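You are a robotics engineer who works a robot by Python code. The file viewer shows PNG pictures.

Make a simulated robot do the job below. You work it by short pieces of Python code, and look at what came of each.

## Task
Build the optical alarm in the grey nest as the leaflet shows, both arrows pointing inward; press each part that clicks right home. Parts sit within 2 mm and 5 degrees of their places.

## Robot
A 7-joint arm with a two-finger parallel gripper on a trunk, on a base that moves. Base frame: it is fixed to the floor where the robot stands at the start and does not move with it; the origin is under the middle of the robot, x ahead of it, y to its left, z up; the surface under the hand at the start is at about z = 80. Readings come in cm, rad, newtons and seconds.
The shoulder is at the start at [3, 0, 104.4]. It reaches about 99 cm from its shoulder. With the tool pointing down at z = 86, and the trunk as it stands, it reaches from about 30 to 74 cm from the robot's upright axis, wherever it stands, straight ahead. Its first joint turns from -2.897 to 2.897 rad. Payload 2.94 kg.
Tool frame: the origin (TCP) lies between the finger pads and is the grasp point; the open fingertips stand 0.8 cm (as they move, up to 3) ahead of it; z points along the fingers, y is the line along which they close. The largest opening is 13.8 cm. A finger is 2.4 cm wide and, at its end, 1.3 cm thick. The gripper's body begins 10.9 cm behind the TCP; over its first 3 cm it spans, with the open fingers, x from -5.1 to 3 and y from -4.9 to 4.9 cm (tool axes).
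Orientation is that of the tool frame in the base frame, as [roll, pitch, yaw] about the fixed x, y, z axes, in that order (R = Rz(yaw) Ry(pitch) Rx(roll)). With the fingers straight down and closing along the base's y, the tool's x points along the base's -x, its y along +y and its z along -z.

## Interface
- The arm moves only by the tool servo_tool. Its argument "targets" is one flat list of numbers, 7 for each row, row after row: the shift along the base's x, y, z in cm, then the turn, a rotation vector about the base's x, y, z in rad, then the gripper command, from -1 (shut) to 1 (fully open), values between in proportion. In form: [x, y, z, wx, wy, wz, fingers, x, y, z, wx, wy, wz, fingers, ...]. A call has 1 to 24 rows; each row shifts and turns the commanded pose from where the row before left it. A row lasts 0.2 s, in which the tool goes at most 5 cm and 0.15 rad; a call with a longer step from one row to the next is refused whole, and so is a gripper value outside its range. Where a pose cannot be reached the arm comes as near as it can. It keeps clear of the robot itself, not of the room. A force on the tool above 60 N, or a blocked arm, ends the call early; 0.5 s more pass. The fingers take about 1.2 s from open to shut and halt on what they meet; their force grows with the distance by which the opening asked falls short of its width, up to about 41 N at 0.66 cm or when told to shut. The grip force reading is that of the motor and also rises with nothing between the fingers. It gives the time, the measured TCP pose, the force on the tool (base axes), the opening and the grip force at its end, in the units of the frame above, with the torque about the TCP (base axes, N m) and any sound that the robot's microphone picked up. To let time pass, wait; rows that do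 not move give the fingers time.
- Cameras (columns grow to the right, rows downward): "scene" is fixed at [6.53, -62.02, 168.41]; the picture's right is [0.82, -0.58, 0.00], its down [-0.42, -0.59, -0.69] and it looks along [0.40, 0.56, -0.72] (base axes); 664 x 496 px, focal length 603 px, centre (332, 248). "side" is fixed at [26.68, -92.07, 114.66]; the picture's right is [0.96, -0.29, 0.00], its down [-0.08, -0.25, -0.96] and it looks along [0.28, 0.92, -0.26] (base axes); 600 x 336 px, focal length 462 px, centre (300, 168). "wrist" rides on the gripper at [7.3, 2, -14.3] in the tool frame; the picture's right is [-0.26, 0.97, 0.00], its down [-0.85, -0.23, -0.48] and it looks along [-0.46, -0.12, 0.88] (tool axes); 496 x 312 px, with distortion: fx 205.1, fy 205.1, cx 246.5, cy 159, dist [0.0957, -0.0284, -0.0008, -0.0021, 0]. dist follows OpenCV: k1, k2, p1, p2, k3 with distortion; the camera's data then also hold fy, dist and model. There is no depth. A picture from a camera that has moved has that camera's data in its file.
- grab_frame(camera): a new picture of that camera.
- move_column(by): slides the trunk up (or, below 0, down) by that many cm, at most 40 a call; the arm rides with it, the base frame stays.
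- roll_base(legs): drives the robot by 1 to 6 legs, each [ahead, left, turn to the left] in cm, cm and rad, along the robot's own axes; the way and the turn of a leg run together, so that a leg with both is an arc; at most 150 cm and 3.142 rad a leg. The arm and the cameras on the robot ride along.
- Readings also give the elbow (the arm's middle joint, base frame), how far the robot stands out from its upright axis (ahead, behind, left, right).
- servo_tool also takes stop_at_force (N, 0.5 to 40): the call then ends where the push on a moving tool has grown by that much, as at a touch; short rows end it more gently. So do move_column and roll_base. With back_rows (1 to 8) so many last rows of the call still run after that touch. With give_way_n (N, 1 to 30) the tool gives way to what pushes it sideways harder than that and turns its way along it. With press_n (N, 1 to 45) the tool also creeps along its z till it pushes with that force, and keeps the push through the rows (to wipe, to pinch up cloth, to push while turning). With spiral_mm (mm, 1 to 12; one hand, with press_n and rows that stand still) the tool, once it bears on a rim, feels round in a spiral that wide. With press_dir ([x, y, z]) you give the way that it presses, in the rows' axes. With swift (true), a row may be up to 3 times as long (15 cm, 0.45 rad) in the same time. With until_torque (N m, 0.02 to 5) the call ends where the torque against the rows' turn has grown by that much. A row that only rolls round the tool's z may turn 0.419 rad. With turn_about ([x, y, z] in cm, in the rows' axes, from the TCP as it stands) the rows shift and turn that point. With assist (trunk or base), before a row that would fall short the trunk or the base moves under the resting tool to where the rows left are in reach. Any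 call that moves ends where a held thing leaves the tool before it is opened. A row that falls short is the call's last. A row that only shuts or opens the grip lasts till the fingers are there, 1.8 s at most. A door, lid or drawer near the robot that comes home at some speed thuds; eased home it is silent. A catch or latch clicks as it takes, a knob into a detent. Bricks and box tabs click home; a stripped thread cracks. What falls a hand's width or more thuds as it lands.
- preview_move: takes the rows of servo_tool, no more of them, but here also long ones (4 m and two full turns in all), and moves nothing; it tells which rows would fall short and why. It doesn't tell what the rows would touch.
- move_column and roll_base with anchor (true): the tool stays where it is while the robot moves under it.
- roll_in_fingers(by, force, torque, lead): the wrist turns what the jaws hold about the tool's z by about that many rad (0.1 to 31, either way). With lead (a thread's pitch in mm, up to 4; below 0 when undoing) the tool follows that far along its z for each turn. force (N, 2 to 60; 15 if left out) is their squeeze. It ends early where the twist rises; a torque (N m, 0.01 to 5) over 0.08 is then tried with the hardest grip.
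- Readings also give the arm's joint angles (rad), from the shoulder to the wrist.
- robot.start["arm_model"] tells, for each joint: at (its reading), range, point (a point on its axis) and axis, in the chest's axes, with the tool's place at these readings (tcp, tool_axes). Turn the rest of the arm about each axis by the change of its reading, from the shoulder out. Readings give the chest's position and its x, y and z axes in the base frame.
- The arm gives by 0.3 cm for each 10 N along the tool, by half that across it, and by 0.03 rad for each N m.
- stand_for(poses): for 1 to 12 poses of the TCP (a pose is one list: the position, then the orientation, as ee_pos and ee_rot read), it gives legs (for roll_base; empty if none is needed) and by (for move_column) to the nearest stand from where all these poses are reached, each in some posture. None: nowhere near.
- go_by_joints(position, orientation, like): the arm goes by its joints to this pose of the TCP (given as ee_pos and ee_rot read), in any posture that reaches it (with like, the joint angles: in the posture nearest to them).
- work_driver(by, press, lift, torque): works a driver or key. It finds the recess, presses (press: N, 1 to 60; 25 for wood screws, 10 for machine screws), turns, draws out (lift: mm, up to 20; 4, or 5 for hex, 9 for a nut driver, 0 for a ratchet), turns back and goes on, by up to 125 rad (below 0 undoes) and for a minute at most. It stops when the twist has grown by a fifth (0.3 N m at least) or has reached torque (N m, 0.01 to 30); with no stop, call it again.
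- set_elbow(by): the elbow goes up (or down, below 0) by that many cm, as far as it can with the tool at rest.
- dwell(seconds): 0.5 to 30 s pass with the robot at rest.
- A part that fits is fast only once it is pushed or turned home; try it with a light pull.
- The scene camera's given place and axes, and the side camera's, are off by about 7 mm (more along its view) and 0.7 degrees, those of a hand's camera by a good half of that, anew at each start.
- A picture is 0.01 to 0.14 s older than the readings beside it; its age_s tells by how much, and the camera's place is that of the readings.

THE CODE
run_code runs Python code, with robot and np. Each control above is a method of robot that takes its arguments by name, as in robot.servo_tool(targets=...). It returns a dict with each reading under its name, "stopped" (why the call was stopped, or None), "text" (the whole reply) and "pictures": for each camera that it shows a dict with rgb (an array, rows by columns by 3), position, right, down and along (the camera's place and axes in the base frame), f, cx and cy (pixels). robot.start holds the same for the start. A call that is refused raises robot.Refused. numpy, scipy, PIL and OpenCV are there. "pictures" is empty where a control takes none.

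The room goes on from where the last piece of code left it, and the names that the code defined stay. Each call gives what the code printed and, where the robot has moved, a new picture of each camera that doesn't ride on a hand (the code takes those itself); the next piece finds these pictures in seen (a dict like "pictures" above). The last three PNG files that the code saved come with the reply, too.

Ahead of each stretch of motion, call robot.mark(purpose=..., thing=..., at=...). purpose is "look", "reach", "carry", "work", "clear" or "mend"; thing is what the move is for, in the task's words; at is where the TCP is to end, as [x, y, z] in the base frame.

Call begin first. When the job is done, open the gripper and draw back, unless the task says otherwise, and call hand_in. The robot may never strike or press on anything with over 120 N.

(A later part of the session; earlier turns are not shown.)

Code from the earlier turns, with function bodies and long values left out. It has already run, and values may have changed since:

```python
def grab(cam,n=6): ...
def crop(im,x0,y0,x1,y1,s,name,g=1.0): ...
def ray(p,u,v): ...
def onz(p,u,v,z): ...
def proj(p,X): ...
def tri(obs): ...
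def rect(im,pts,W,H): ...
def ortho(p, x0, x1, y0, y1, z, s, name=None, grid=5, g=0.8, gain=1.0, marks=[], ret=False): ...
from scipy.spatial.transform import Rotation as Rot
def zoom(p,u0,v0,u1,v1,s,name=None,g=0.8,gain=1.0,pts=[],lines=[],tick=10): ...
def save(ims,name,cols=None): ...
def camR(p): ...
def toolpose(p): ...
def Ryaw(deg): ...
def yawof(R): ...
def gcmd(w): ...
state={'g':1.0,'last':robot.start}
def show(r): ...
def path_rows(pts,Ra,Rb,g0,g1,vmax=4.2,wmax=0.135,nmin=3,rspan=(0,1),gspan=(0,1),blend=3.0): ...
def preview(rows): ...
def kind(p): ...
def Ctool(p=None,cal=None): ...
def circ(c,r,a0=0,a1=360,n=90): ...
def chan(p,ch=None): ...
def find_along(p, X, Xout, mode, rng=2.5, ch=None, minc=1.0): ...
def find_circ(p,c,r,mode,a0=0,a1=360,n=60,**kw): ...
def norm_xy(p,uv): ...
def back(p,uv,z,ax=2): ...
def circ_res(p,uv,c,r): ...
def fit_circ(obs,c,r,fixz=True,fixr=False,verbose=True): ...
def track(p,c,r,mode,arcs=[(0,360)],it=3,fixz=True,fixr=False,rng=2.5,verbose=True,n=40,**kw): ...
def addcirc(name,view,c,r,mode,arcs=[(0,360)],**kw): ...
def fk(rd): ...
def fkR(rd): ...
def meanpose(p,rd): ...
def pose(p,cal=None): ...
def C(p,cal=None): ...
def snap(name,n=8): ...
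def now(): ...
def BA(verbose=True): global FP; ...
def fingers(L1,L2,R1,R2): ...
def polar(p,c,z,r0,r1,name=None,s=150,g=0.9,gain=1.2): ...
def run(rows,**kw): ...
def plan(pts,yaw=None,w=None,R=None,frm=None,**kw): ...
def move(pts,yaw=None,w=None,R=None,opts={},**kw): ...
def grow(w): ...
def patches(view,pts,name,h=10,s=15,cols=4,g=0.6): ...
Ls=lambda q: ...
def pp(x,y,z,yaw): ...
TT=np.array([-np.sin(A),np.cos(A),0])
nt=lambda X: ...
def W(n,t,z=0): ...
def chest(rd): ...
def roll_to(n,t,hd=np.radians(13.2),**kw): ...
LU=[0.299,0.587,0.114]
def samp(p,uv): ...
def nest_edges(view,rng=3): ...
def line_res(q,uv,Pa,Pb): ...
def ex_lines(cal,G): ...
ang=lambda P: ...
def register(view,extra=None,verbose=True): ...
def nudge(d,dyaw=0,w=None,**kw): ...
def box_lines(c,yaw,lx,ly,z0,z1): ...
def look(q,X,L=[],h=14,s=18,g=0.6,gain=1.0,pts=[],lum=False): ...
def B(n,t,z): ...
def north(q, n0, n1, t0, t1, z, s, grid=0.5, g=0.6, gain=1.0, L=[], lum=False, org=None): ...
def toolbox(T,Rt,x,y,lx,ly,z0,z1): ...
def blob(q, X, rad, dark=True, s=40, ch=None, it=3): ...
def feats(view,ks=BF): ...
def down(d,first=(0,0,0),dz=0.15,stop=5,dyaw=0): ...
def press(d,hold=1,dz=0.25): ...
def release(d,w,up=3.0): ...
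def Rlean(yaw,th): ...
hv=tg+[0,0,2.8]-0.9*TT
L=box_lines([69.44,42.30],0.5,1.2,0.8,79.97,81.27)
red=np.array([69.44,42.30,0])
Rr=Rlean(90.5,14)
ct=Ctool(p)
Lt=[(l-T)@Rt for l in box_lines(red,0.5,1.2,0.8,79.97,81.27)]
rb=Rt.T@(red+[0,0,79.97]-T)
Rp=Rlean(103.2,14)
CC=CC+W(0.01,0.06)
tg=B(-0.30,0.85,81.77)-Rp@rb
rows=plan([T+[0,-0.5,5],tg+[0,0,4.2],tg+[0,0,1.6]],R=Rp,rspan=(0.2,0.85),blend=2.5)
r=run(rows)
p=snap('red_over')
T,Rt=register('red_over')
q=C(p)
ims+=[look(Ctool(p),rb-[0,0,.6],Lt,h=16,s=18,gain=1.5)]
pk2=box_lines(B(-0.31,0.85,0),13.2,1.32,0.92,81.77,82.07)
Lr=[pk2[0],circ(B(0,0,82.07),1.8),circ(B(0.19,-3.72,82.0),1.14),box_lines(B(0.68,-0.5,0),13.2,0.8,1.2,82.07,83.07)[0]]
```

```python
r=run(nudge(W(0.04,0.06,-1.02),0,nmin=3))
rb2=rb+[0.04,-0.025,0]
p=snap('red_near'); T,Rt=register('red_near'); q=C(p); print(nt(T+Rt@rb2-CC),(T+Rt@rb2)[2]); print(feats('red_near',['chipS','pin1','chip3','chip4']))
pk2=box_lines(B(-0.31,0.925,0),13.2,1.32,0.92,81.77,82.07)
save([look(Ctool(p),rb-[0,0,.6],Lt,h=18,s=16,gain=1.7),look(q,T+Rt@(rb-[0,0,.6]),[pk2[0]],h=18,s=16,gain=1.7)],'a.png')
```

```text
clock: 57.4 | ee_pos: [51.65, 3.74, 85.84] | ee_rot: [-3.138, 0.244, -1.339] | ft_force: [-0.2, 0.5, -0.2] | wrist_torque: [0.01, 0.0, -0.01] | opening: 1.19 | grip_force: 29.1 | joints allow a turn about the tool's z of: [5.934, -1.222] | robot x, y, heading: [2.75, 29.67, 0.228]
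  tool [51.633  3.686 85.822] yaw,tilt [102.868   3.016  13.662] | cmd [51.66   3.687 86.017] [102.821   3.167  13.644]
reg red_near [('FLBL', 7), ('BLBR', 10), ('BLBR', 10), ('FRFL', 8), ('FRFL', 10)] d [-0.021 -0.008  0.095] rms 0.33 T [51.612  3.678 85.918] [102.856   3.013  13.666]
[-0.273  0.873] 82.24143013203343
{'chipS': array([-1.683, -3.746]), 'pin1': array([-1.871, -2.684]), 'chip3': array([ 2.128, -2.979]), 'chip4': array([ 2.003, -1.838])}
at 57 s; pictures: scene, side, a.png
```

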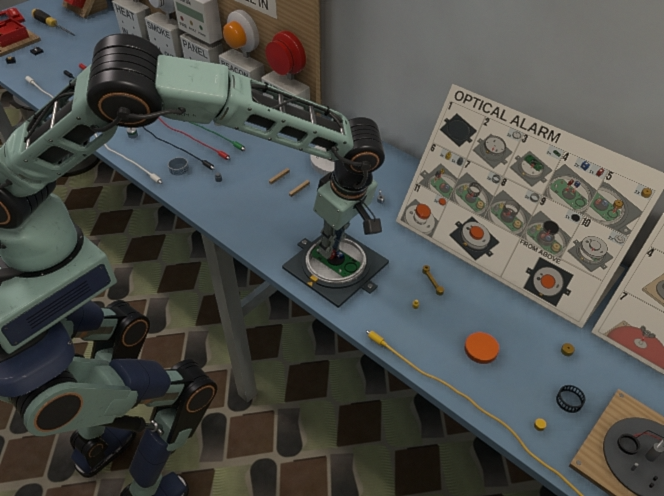

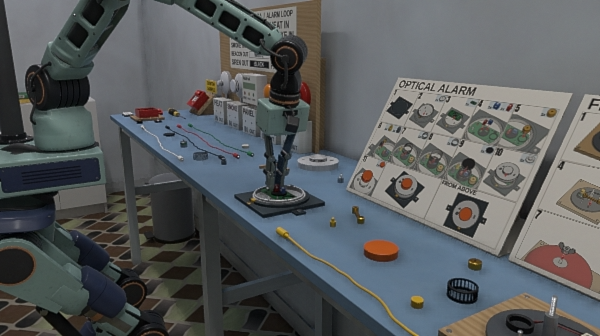

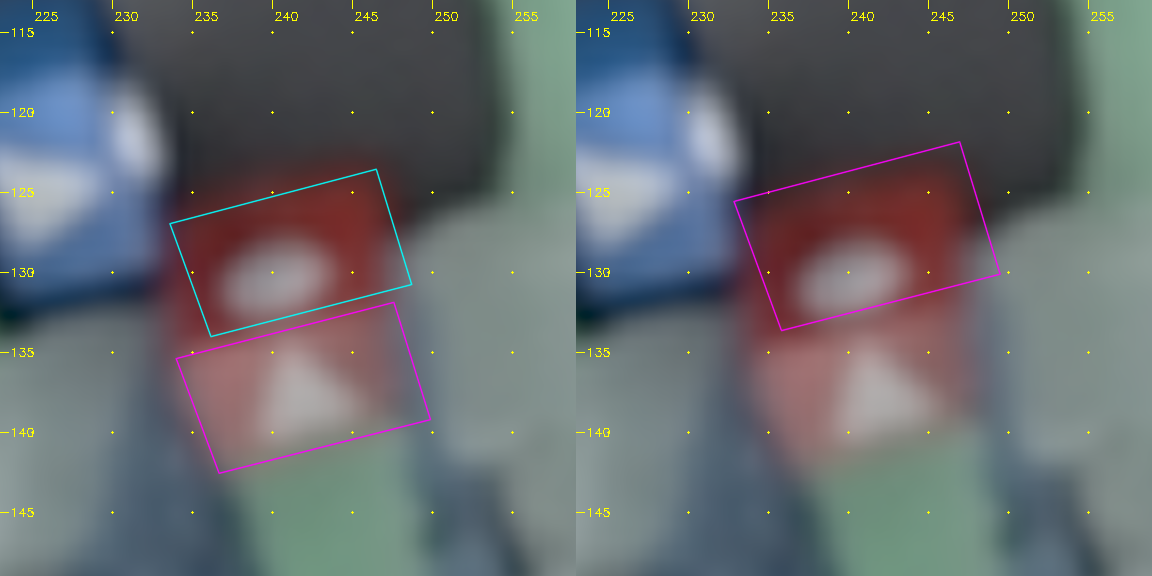

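```python
r=down(1.1,W(-0.02,0.045,-0.04),dz=0.12,stop=5)
p=snap('red_in'); T,Rt=register('red_in'); q=C(p); print(nt(T+Rt@rb2-CC),(T+Rt@rb2)[2]); print(feats('red_in',['chipS','pin1','chip3','chip4']))
save([look(Ctool(p),rb-[0,0,.6],Lt,h=18,s=16,gain=1.7),look(q,T+Rt@(rb-[0,0,.6]),[pk2[0]],h=18,s=16,gain=1.7)],'a.png')
```

```text
clock: 59.7 | ee_pos: [51.58, 3.74, 85.54] | ee_rot: [-3.138, 0.244, -1.339] | ft_force: [-0.3, 0.9, 0.9] | wrist_torque: [-0.01, 0.01, 0.01] | opening: 1.19 | grip_force: 29.4 | joints allow a turn about the tool's z of: [5.934, -1.222] | robot x, y, heading: [2.75, 29.67, 0.228] | heard: snap | stopped in row 9: the force on the tool changed by as much as was asked; the commanded pose now lies on the row's line, as far along as the tool got
STOPPED stopped in row 9: the force on the tool changed by as much as was asked; the commanded pose now lies on the row's line, as far along as the tool got
  tool [51.661  3.719 85.432] yaw,tilt [102.906   2.964  13.627] | cmd [51.63   3.726 84.877] [102.821   3.167  13.644]
reg red_in [('FLBL', 6), ('BLBR', 10), ('BLBR', 10), ('FRFL', 8), ('FRFL', 10)] d [-0.056 -0.024  0.026] rms 0.27 T [51.605  3.695 85.458] [102.89    2.963  13.635]
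[-0.273  0.888] 81.7825621895004
{'chipS': array([-1.679, -3.787]), 'pin1': array([-1.905, -2.704]), 'chip3': array([ 2.113, -2.978]), 'chip4': array([ 2.005, -1.878])}
at 60 s; pictures: scene, side, a.png
```

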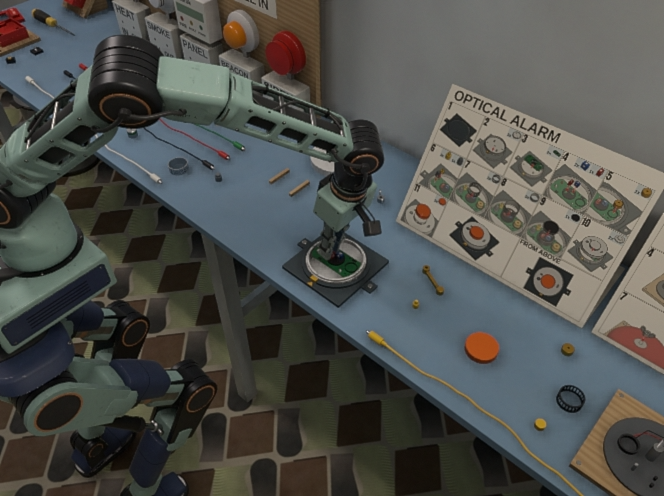

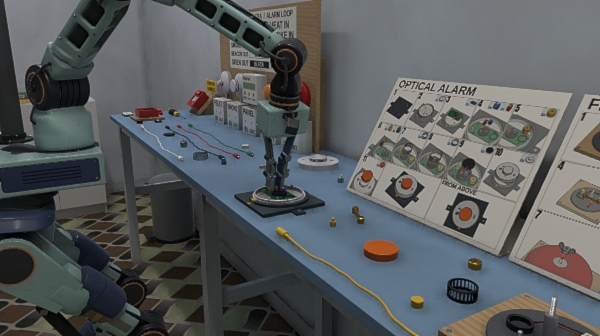

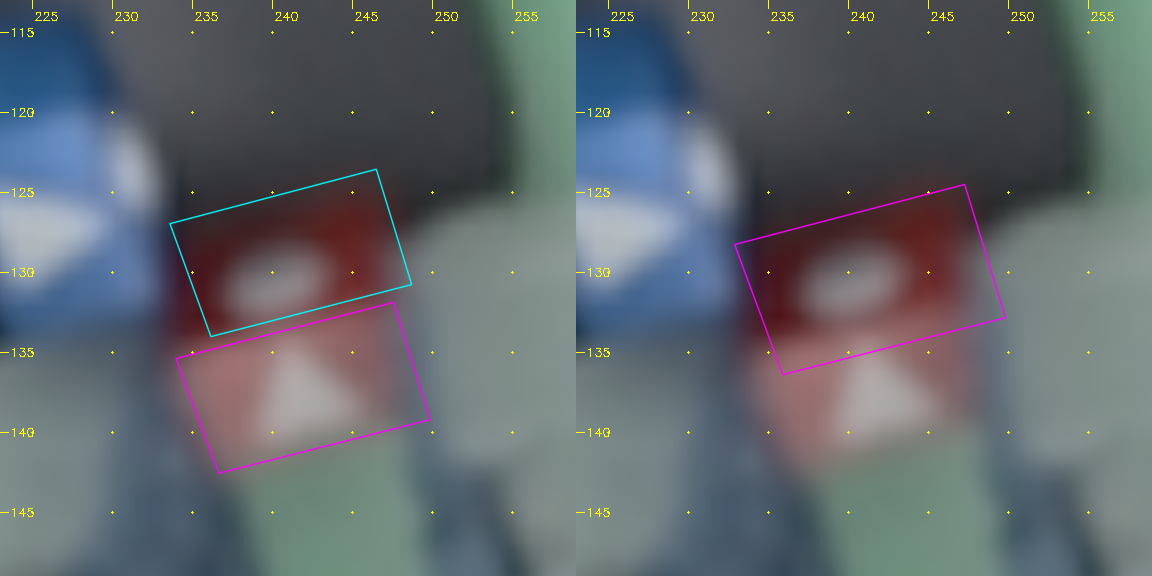

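```python
robot.mark(purpose='work',thing='press the red optic home',at=[51.6,3.7,85.45])
r=press(0.45)
robot.mark(purpose='clear',thing='red optic',at=[51.6,3.7,90.5])
r=release(0.42,1.9,5.0)
p=snap('red_done'); register('red_done'); q=C(p); print(feats('red_done',['chipS','pin1','chip3','chip4']))
save([north(q,-3,3,-5.5,5.5,83.05,110)],'a.png')
sc=C('scene'); sd=C('side')
save([zoom(sc,550,330,590,370,14,tick=5),zoom(sd,455,245,495,285,14,tick=5),zoom(sc,551,379,591,419,14,tick=5),zoom(sd,442,270,482,310,14,tick=5)],'b.png',2)
save([zoom(sc,460,326,504,370,12,tick=5),zoom(sd,359,229,403,273,12,tick=5),zoom(sc,404,292,428,316,22,tick=5),zoom(sd,320,210,344,234,22,tick=5),zoom(sc,206,165,230,189,22,tick=5),zoom(sd,211,148,235,172,22,tick=5)],'c.png',3)
```

```text
clock: 60.4 | ee_pos: [51.56, 3.75, 85.53] | ee_rot: [-3.134, 0.242, -1.339] | ft_force: [0.2, -0.5, 10.9] | wrist_torque: [-0.05, 0.01, 0.0] | opening: 1.19 | grip_force: 29.4 | joints allow a turn about the tool's z of: [5.934, -1.222] | robot x, y, heading: [2.75, 29.66, 0.228]
  tool [51.654  3.712 85.441] yaw,tilt [102.944   2.743  13.519] | cmd [51.661  3.719 84.982] [102.906   2.964  13.627]
clock: 62.0 | ee_pos: [51.57, 3.67, 90.39] | ee_rot: [-3.138, 0.243, -1.34] | ft_force: [0.0, -0.1, -0.3] | wrist_torque: [0.0, 0.0, 0.03] | opening: 1.87 | grip_force: 0.0 | joints allow a turn about the tool's z of: [5.934, -1.222] | robot x, y, heading: [2.75, 29.67, 0.228]
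  tool [51.656  3.667 90.344] yaw,tilt [102.844   2.935  13.608] | cmd [51.661  3.719 90.402] [102.906   2.964  13.627]
reg red_done [('FLBL', 5), ('BLBR', 10), ('BLBR', 10), ('FRFL', 7), ('FRFL', 10)] d [-0.104 -0.001 -0.008] rms 0.25 T [51.552  3.666 90.336] [102.828   2.94   13.612]
{'chipS': array([-1.681, -3.786]), 'pin1': array([-1.868, -2.663]), 'chip3': array([ 2.108, -2.985]), 'chip4': array([ 1.999, -1.882])}
at 62 s; pictures: scene, side, a.png, b.png, c.png
```

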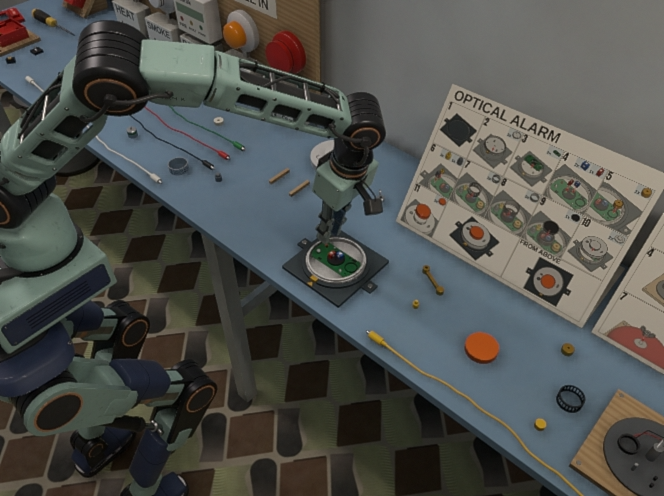

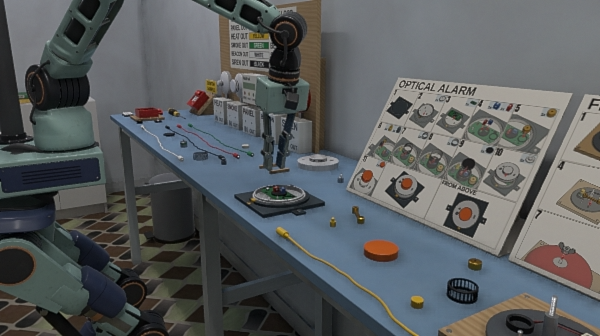

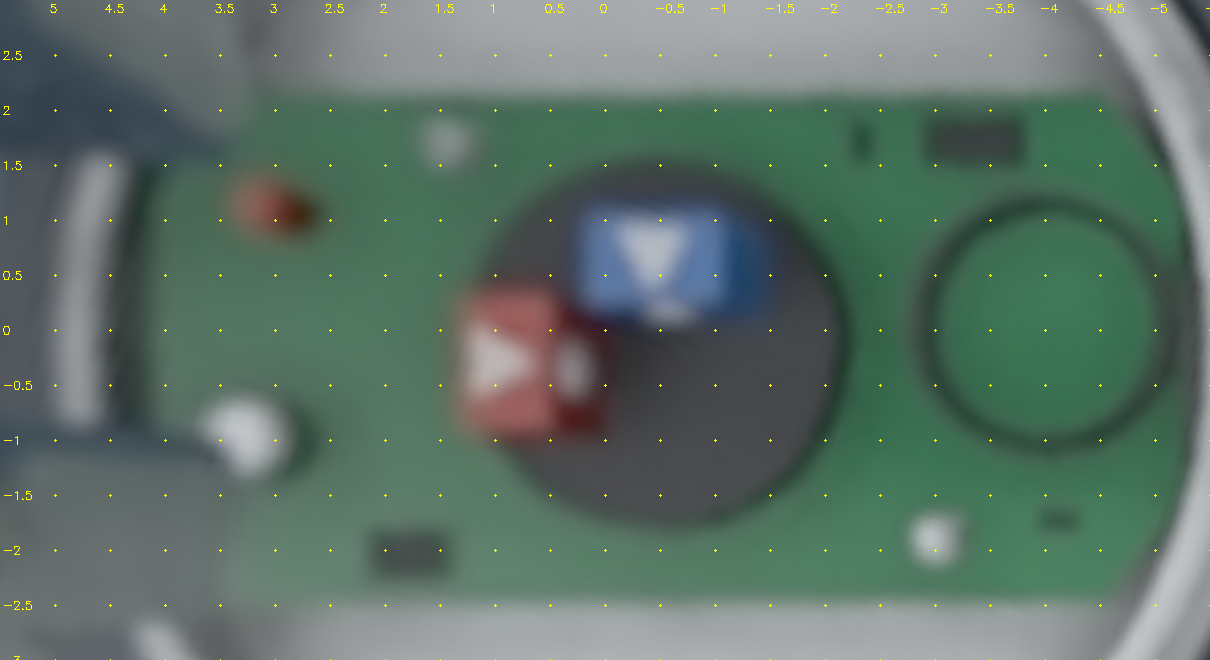

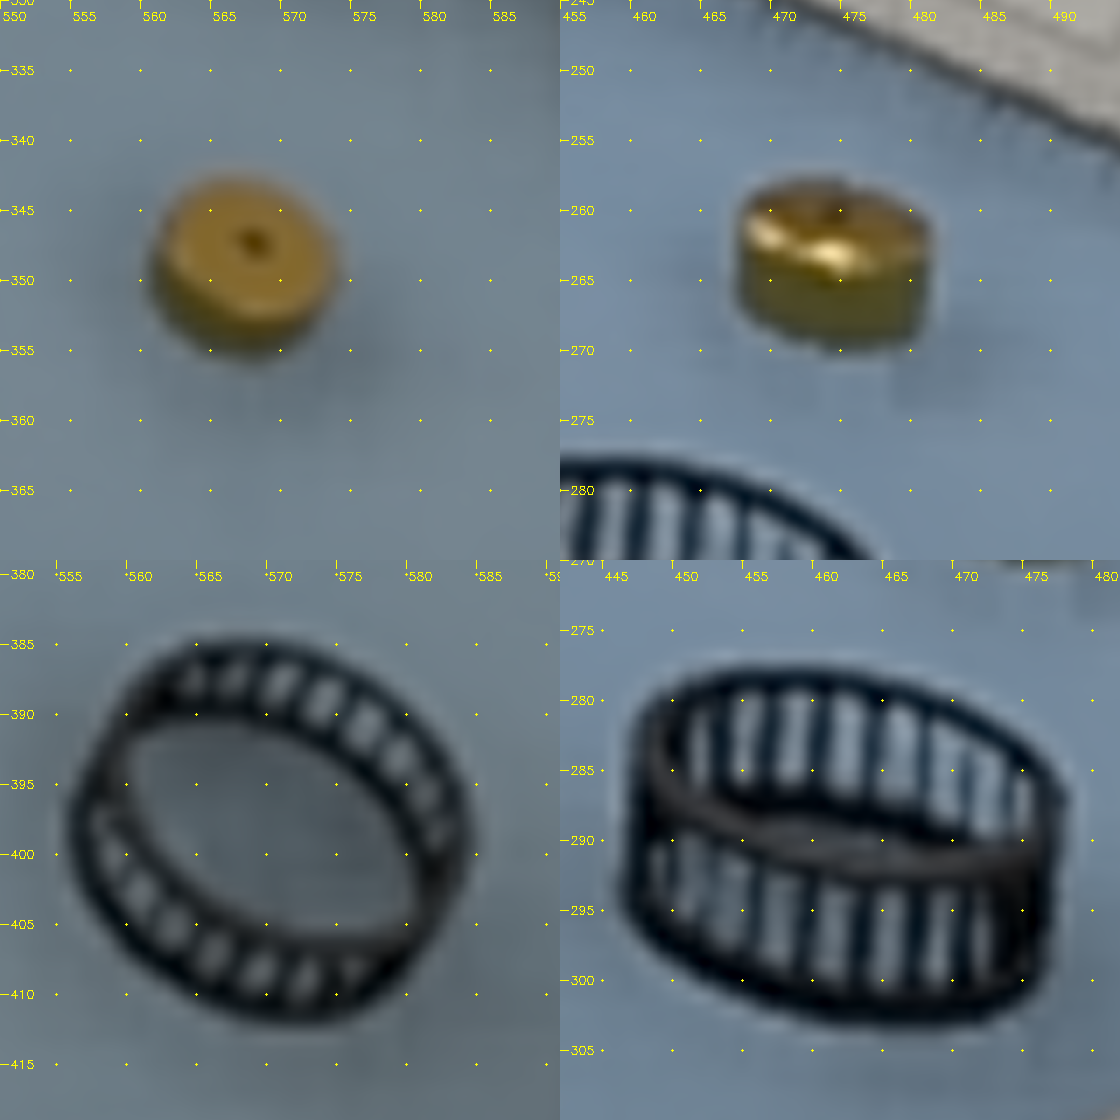

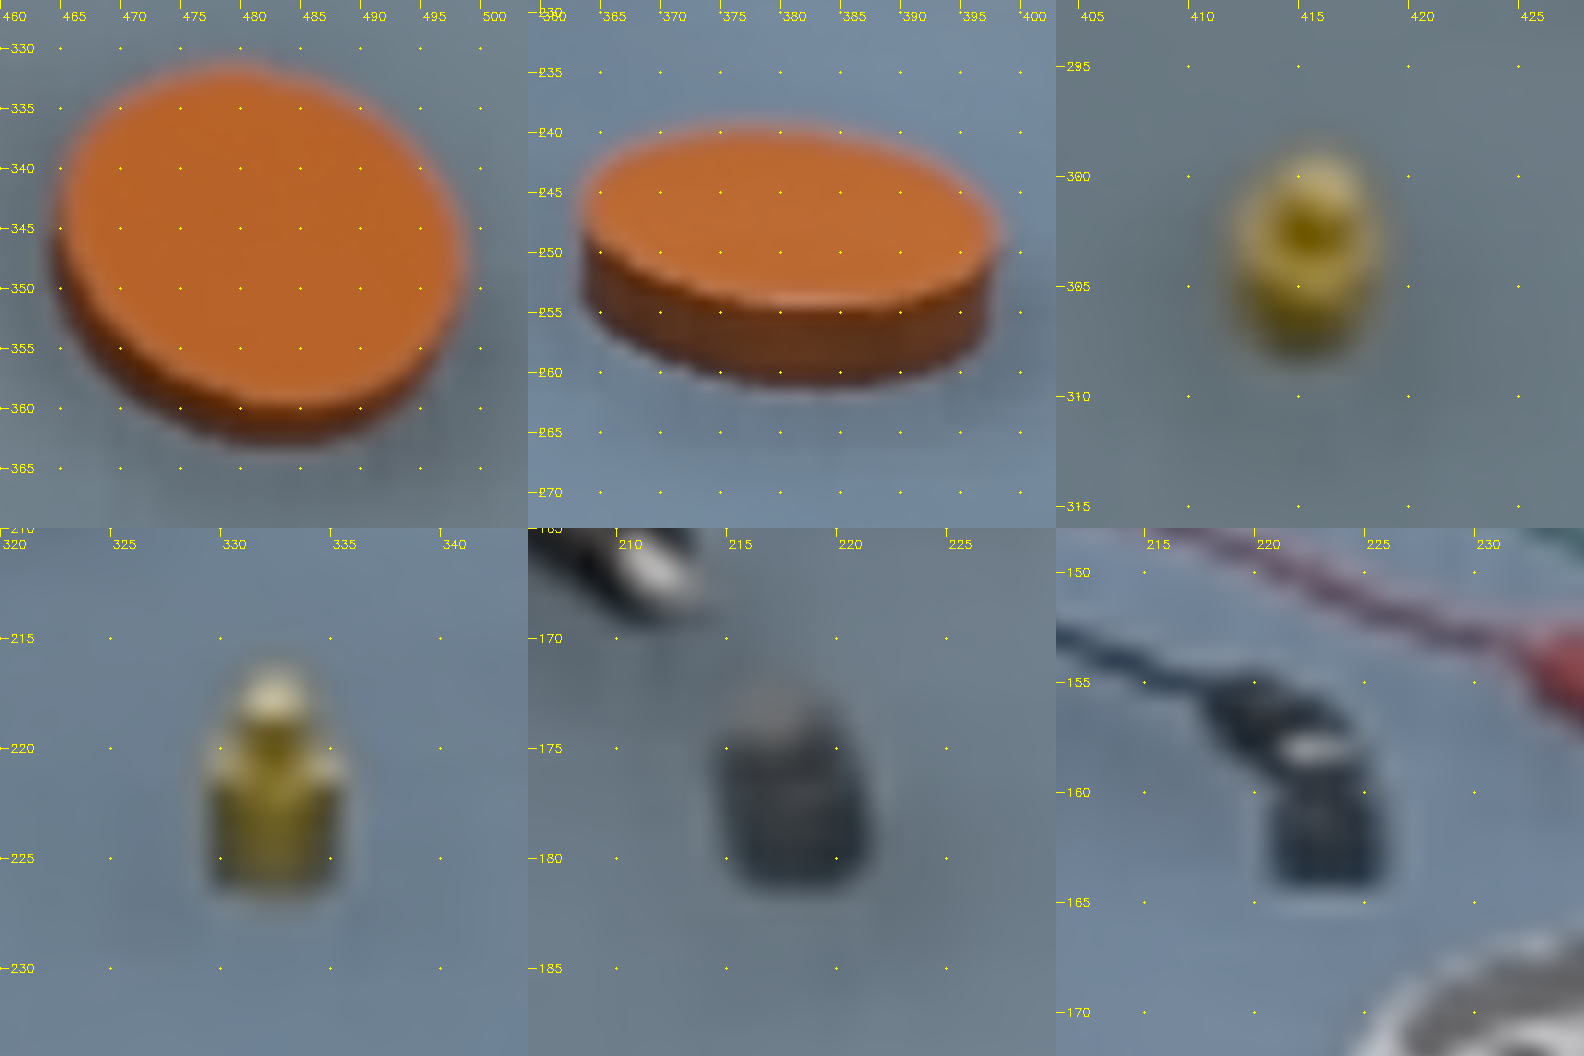

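```python
CC=CC+W(0,0.03)
for n,a,b in [('buzzer',(568.1,347.5),(474.7,261.0)),('ring',(571,396.3),(462.6,285.3)),('cap',(482,345.5),(380.7,247)),('yellow',(415.9,300.1),(332.4,217.3)),('grey',(217.2,173.3),(222.9,158.1))]:
    X,e=tri([(sc,*a),(sd,*b)]); print(n,X,nt(X),e); globals()['P_'+n]=X
bz=onz(sc,568.1,347.5,80.97); print(bz)
robot.mark(purpose='reach',thing='brass buzzer',at=[float(bz[0]),float(bz[1]),83.5])
r=roll_to(9.5,-13)
p=snap('rolled2'); zoom(p,0,0,496,312,3,'a.png',tick=20)
rows=plan([[bz[0],bz[1],88],[bz[0],bz[1],85.2]],yaw=110,w=3.2); preview(rows)
```

```text
buzzer [ 73.607 -37.006  81.016] [ 63.212 -52.836] [array([-0.35,  0.15]), array([ 0.38, -0.16])]
ring [ 66.222 -43.722  81.55 ] [ 54.489 -57.689] [array([ 0.11, -0.05]), array([-0.12,  0.05])]
cap [ 61.555 -28.202  81.21 ] [ 53.489 -41.513] [array([-0.18,  0.11]), array([ 0.19, -0.09])]
yellow [ 58.362 -14.187  81.726] [ 53.58  -27.139] [array([-0.16,  0.11]), array([ 0.16, -0.08])]
grey [45.223 39.417 81.854] [53.029 28.048] [array([-0.09,  0.07]), array([ 0.08, -0.04])]
[ 73.716 -37.007  80.97 ]
clock: 66.2 | ee_pos: [61.42, -36.34, 90.39] | ee_rot: [-3.138, 0.244, -1.334] | ft_force: [-0.2, 0.7, 0.8] | wrist_torque: [-0.03, -0.01, 0.0] | opening: 1.92 | grip_force: 0.0 | robot x, y, heading: [12.46, -11.11, 0.228]
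  tool [ 61.458 -36.349  90.335] [103.217   3.088  13.644] cmd [ 61.539 -36.327  90.447] [103.269   3.039  13.598] stand [  9.622 -13.453] [46.9, 28.3, 28.3, 49.3] [ 12.44 -10.9  104.41] None
every row is in reach
at 66 s; pictures: scene, side, a.png
```

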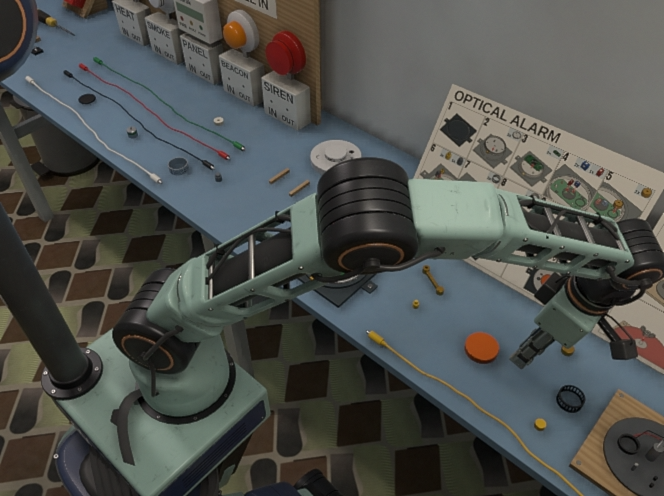

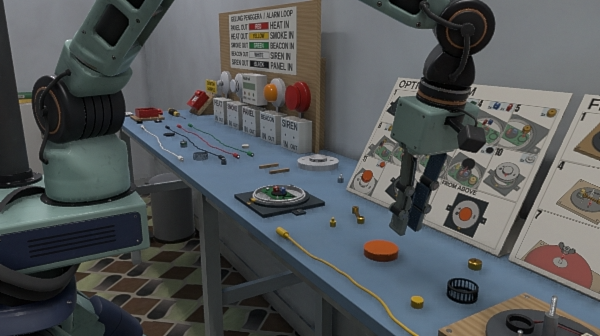

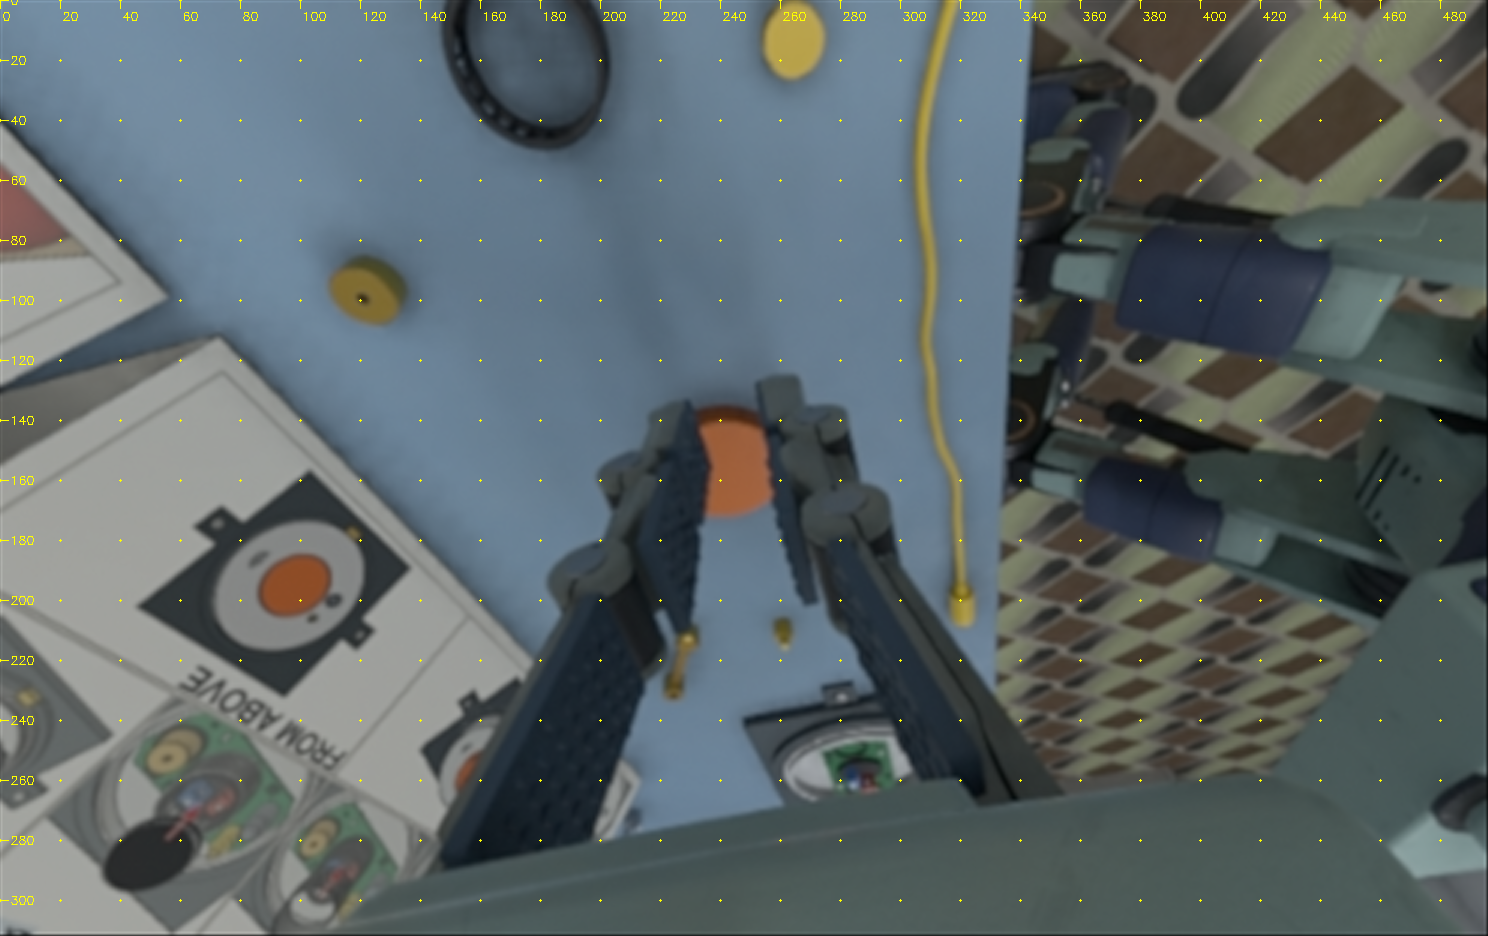

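```python
X,e=tri([(sc,568.1,347.5),(sd,474.7,261.0),(C('rolled2'),120.7,99.3)]); print(X,e)
bz=onz(C('rolled2'),120.7,99.3,80.98); print(bz)
r=move([[bz[0]-0.5,bz[1],87.5],[bz[0],bz[1],85.0]],yaw=110,w=3.2)
p=snap('buz_hi'); q=C(p); zoom(p,0,0,496,312,3,'a.png',tick=20)
X=blob(q,[bz[0],bz[1],80.98],0.6); print(X)
def cyl(c,r,z0,z1): return [circ([c[0],c[1],z1],r),circ([c[0],c[1],z0],r)]
save([look(q,X,cyl(X,1.0,79.97,80.98),h=18,s=15),look(C('rolled2'),X,cyl(X,1.0,79.97,80.98),h=18,s=15),look(sd,X,cyl(X,1.0,79.97,80.98),h=18,s=15)],'b.png')
```

```text
[ 73.651 -37.004  80.999] [array([-0.22,  0.07]), array([ 0.6 , -0.11]), array([0.64, 0.2 ])]
[ 73.714 -37.018  80.98 ]
clock: 68.0 | ee_pos: [73.73, -37.11, 84.82] | ee_rot: [3.141, 0.004, -1.223] | ft_force: [-1.3, 0.4, -0.2] | wrist_torque: [0.02, 0.01, 0.02] | opening: 3.22 | grip_force: 0.1 | joints allow a turn about the tool's z of: [5.76, -1.047] | robot x, y, heading: [12.46, -11.13, 0.228]
  tool [ 73.754 -37.229  84.73 ] yaw,tilt [109.87    0.047   0.165] | cmd [ 73.714 -37.018  85.   ] [110.   0.  -0.]
[ 73.744 -37.111  80.98 ]
at 68 s; pictures: scene, side, a.png, b.png
```

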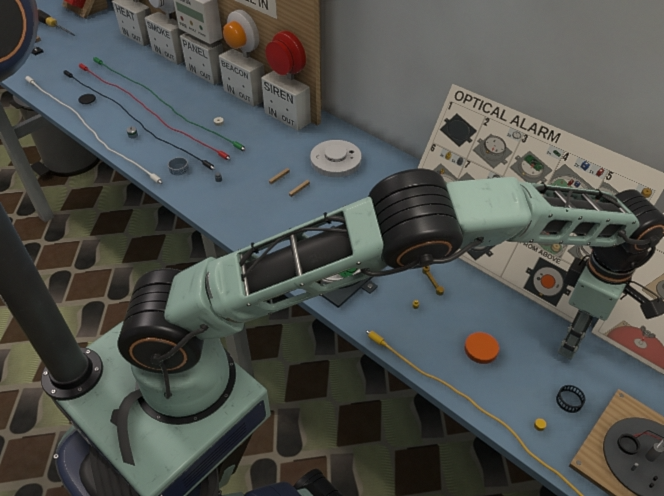

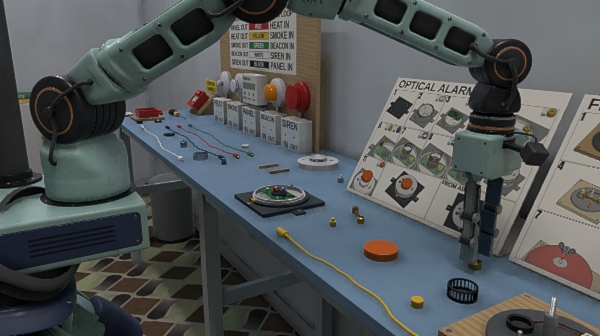

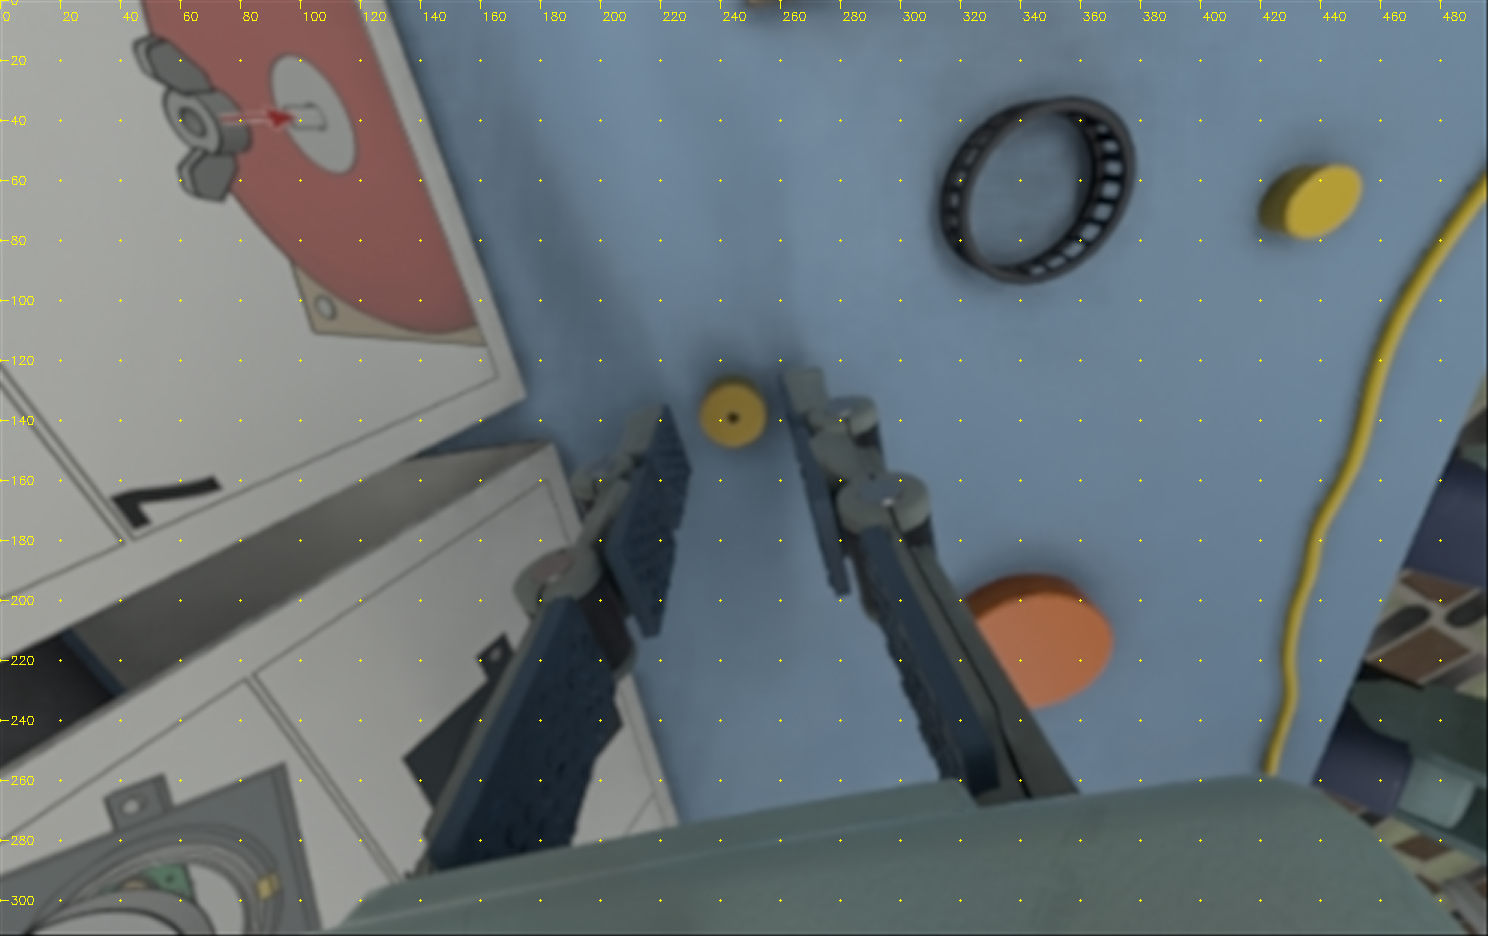

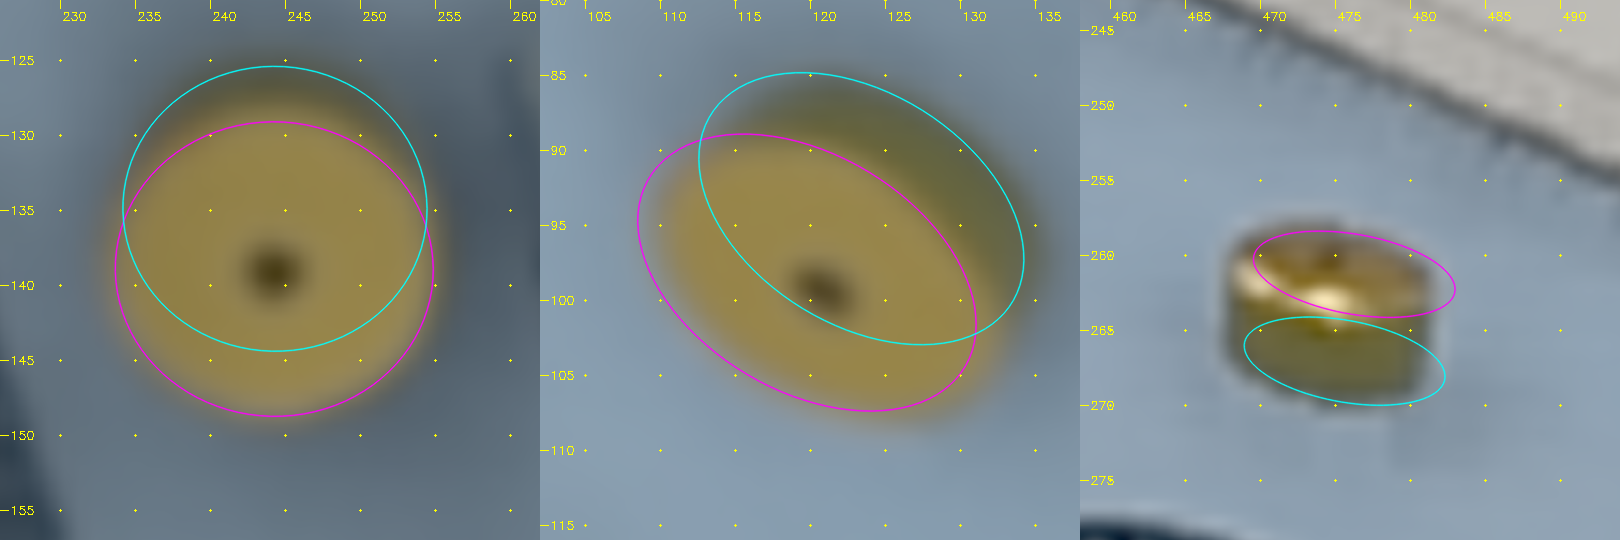

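```python
def sync(T,R=None,k=0.7):
    state['cT']=state['cT']+k*(T-state['cT'])
    if R is not None: state['cR']=Rot.from_rotvec(0.5*Rot.from_matrix(R@state['cR'].T).as_rotvec()).as_matrix()@state['cR']
sync(*pose('buz_hi'),k=0.8)
rows=plan([73.75,-37.14,83.52],yaw=110,w=2.9)
r=run(np.r_[rows,grow(1.2)])
p=snap('buz_grip'); T,Rt=pose(p); ct=Ctool(p); zb=T[2]-79.97
c,r_,uv=track(ct,[0,0,zb-1.0],1.03,'abs',[(130,230)],ch=LU,fixr=True); print(blob(ct,[0,0,zb-1.05],0.6),zb)
save([look(ct,[0,0,zb-0.5],cyl(c,1.03,zb,zb-1.0),h=18,s=15),look(ct,[0,0,zb-0.5],h=18,s=15)],'a.png')
```

```text
clock: 69.8 | ee_pos: [73.71, -37.13, 83.54] | ee_rot: [3.141, 0.005, -1.225] | ft_force: [0.2, 0.6, -0.2] | wrist_torque: [0.02, -0.02, -0.02] | opening: 2.08 | grip_force: 40.7 | joints allow a turn about the tool's z of: [5.76, -1.047] | robot x, y, heading: [12.46, -11.13, 0.228]
  tool [ 73.764 -37.077  83.52 ] yaw,tilt [109.819   0.083   0.219] | cmd [ 73.75 -37.14  83.52] [110.   0.  -0.]
  circle [ 0.03  -0.009  2.55 ] r 1.030 n 11 rms 0.08
[ 0.003 -0.011  2.5  ] 3.5495496105395006
at 70 s; pictures: scene, side, a.png
```

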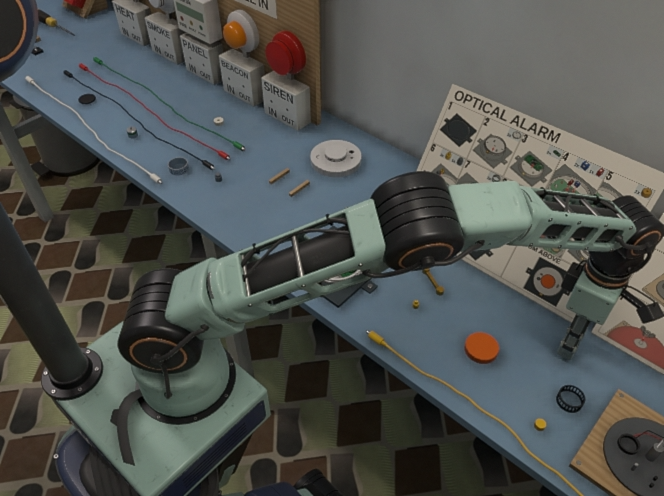

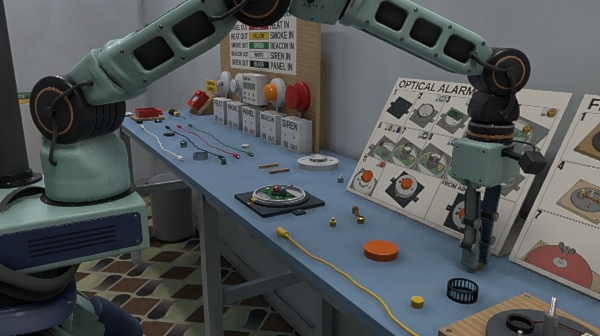

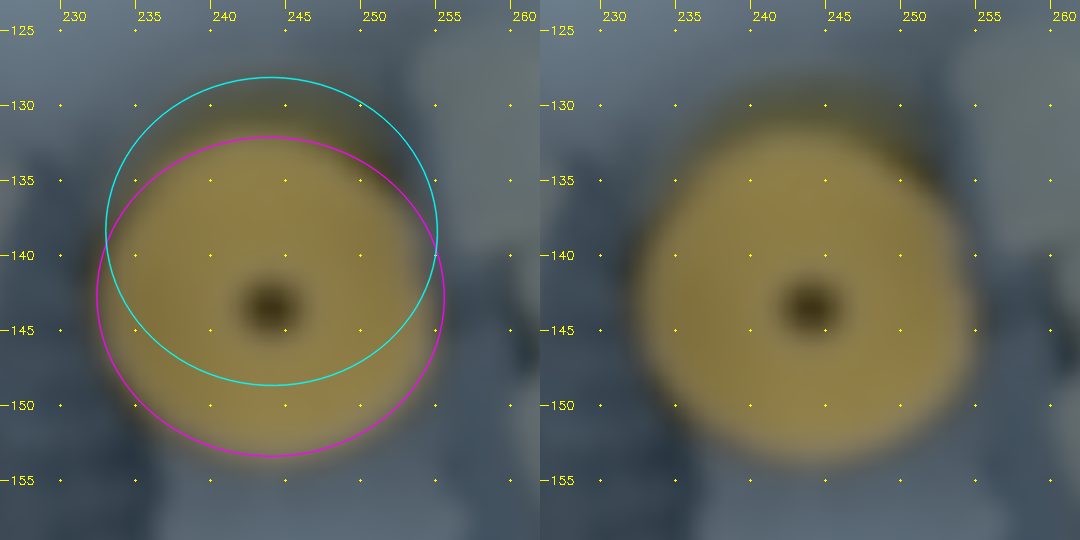

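```python
REF={'chipS':(-1.68,-3.81),'chipB':(-2.0,2.47),'sw':(-0.9,3.8),'pin1':(-1.89,-2.75),'chip3':(2.12,-3.0),'chip4':(2.0,-1.9)}
def carry(tg,R,zc=88.5,tail=0.6,rspan=(0.1,0.85),via=[],**kw):
    T=state['cT']; tg=np.array(tg,float)
    rows=plan([[T[0],T[1],zc]]+via+[[tg[0],tg[1],zc],tg+[0,0,tail]],R=R,rspan=rspan,blend=2.5,**kw); preview(rows)
    g=rows[-1,6]
    rows=np.r_[rows,[[0,0,-tail*0.6,0,0,0,g],[0,0,-tail*0.4,0,0,0,g]]]
    return run(rows)
hb=np.array([0.04,-0.01,3.55]); Rp=Ryaw(125)
tg=B(0.2,-3.7,81.77)-Rp@hb
robot.mark(purpose='carry',thing='brass buzzer into its ring on the board',at=[float(x) for x in tg])
r=carry(tg+[0,0,0.65],Rp)
p=snap('buz_over'); T,Rt=register('buz_over'); q=C(p); print(nt(T+Rt@hb-CC),(T+Rt@hb)[2]); print(feats('buz_over'))
print(blob(Ctool(p),[0,0,zb-1.05],0.6))
Lr=[circ(B(0.2,-3.7,82.07),1.1),circ(B(0,0,82.07),1.8),circ(B(-0.03,0,82.25),5.29),circ(B(0.2,-3.7,82.07),1.3)]
save([north(q,-3,3,-6,5,82.07,120,L=Lr),north(q,-3,3,-6,5,82.07,120)],'b.png',1)
```

```text
every row is in reach
clock: 73.3 | ee_pos: [53.06, -0.68, 86.02] | ee_rot: [3.138, 0.004, -0.96] | ft_force: [0.8, -0.6, -1.1] | wrist_torque: [0.0, -0.01, -0.01] | opening: 2.08 | grip_force: 41.1 | joints allow a turn about the tool's z of: [5.934, -2.094] | robot x, y, heading: [12.46, -11.13, 0.228]
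  tool [53.043 -0.693 85.93 ] yaw,tilt [124.904   0.381   0.013] | cmd [53.156 -0.785 85.97 ] [125.   0.  -0.]
reg buz_over [('FLBL', 8), ('BLBR', 9), ('BLBR', 10), ('FRFL', 10), ('FRFL', 3)] d [-0.098  0.069 -0.002] rms 0.35 T [52.946 -0.625 85.928] [124.918   0.39    0.014]
[ 0.008 -3.489] 82.37795246290759
{'chipS': array([-2.285, -3.467]), 'chipB': array([-2.025,  2.461]), 'sw': array([-0.926,  3.844]), 'pin1': array([-1.814, -3.135]), 'chip3': array([ 2.277, -3.618]), 'chip4': array([ 1.923, -1.784])}
[ 0.002 -0.01   2.5  ]
at 73 s; pictures: scene, side, b.png
```

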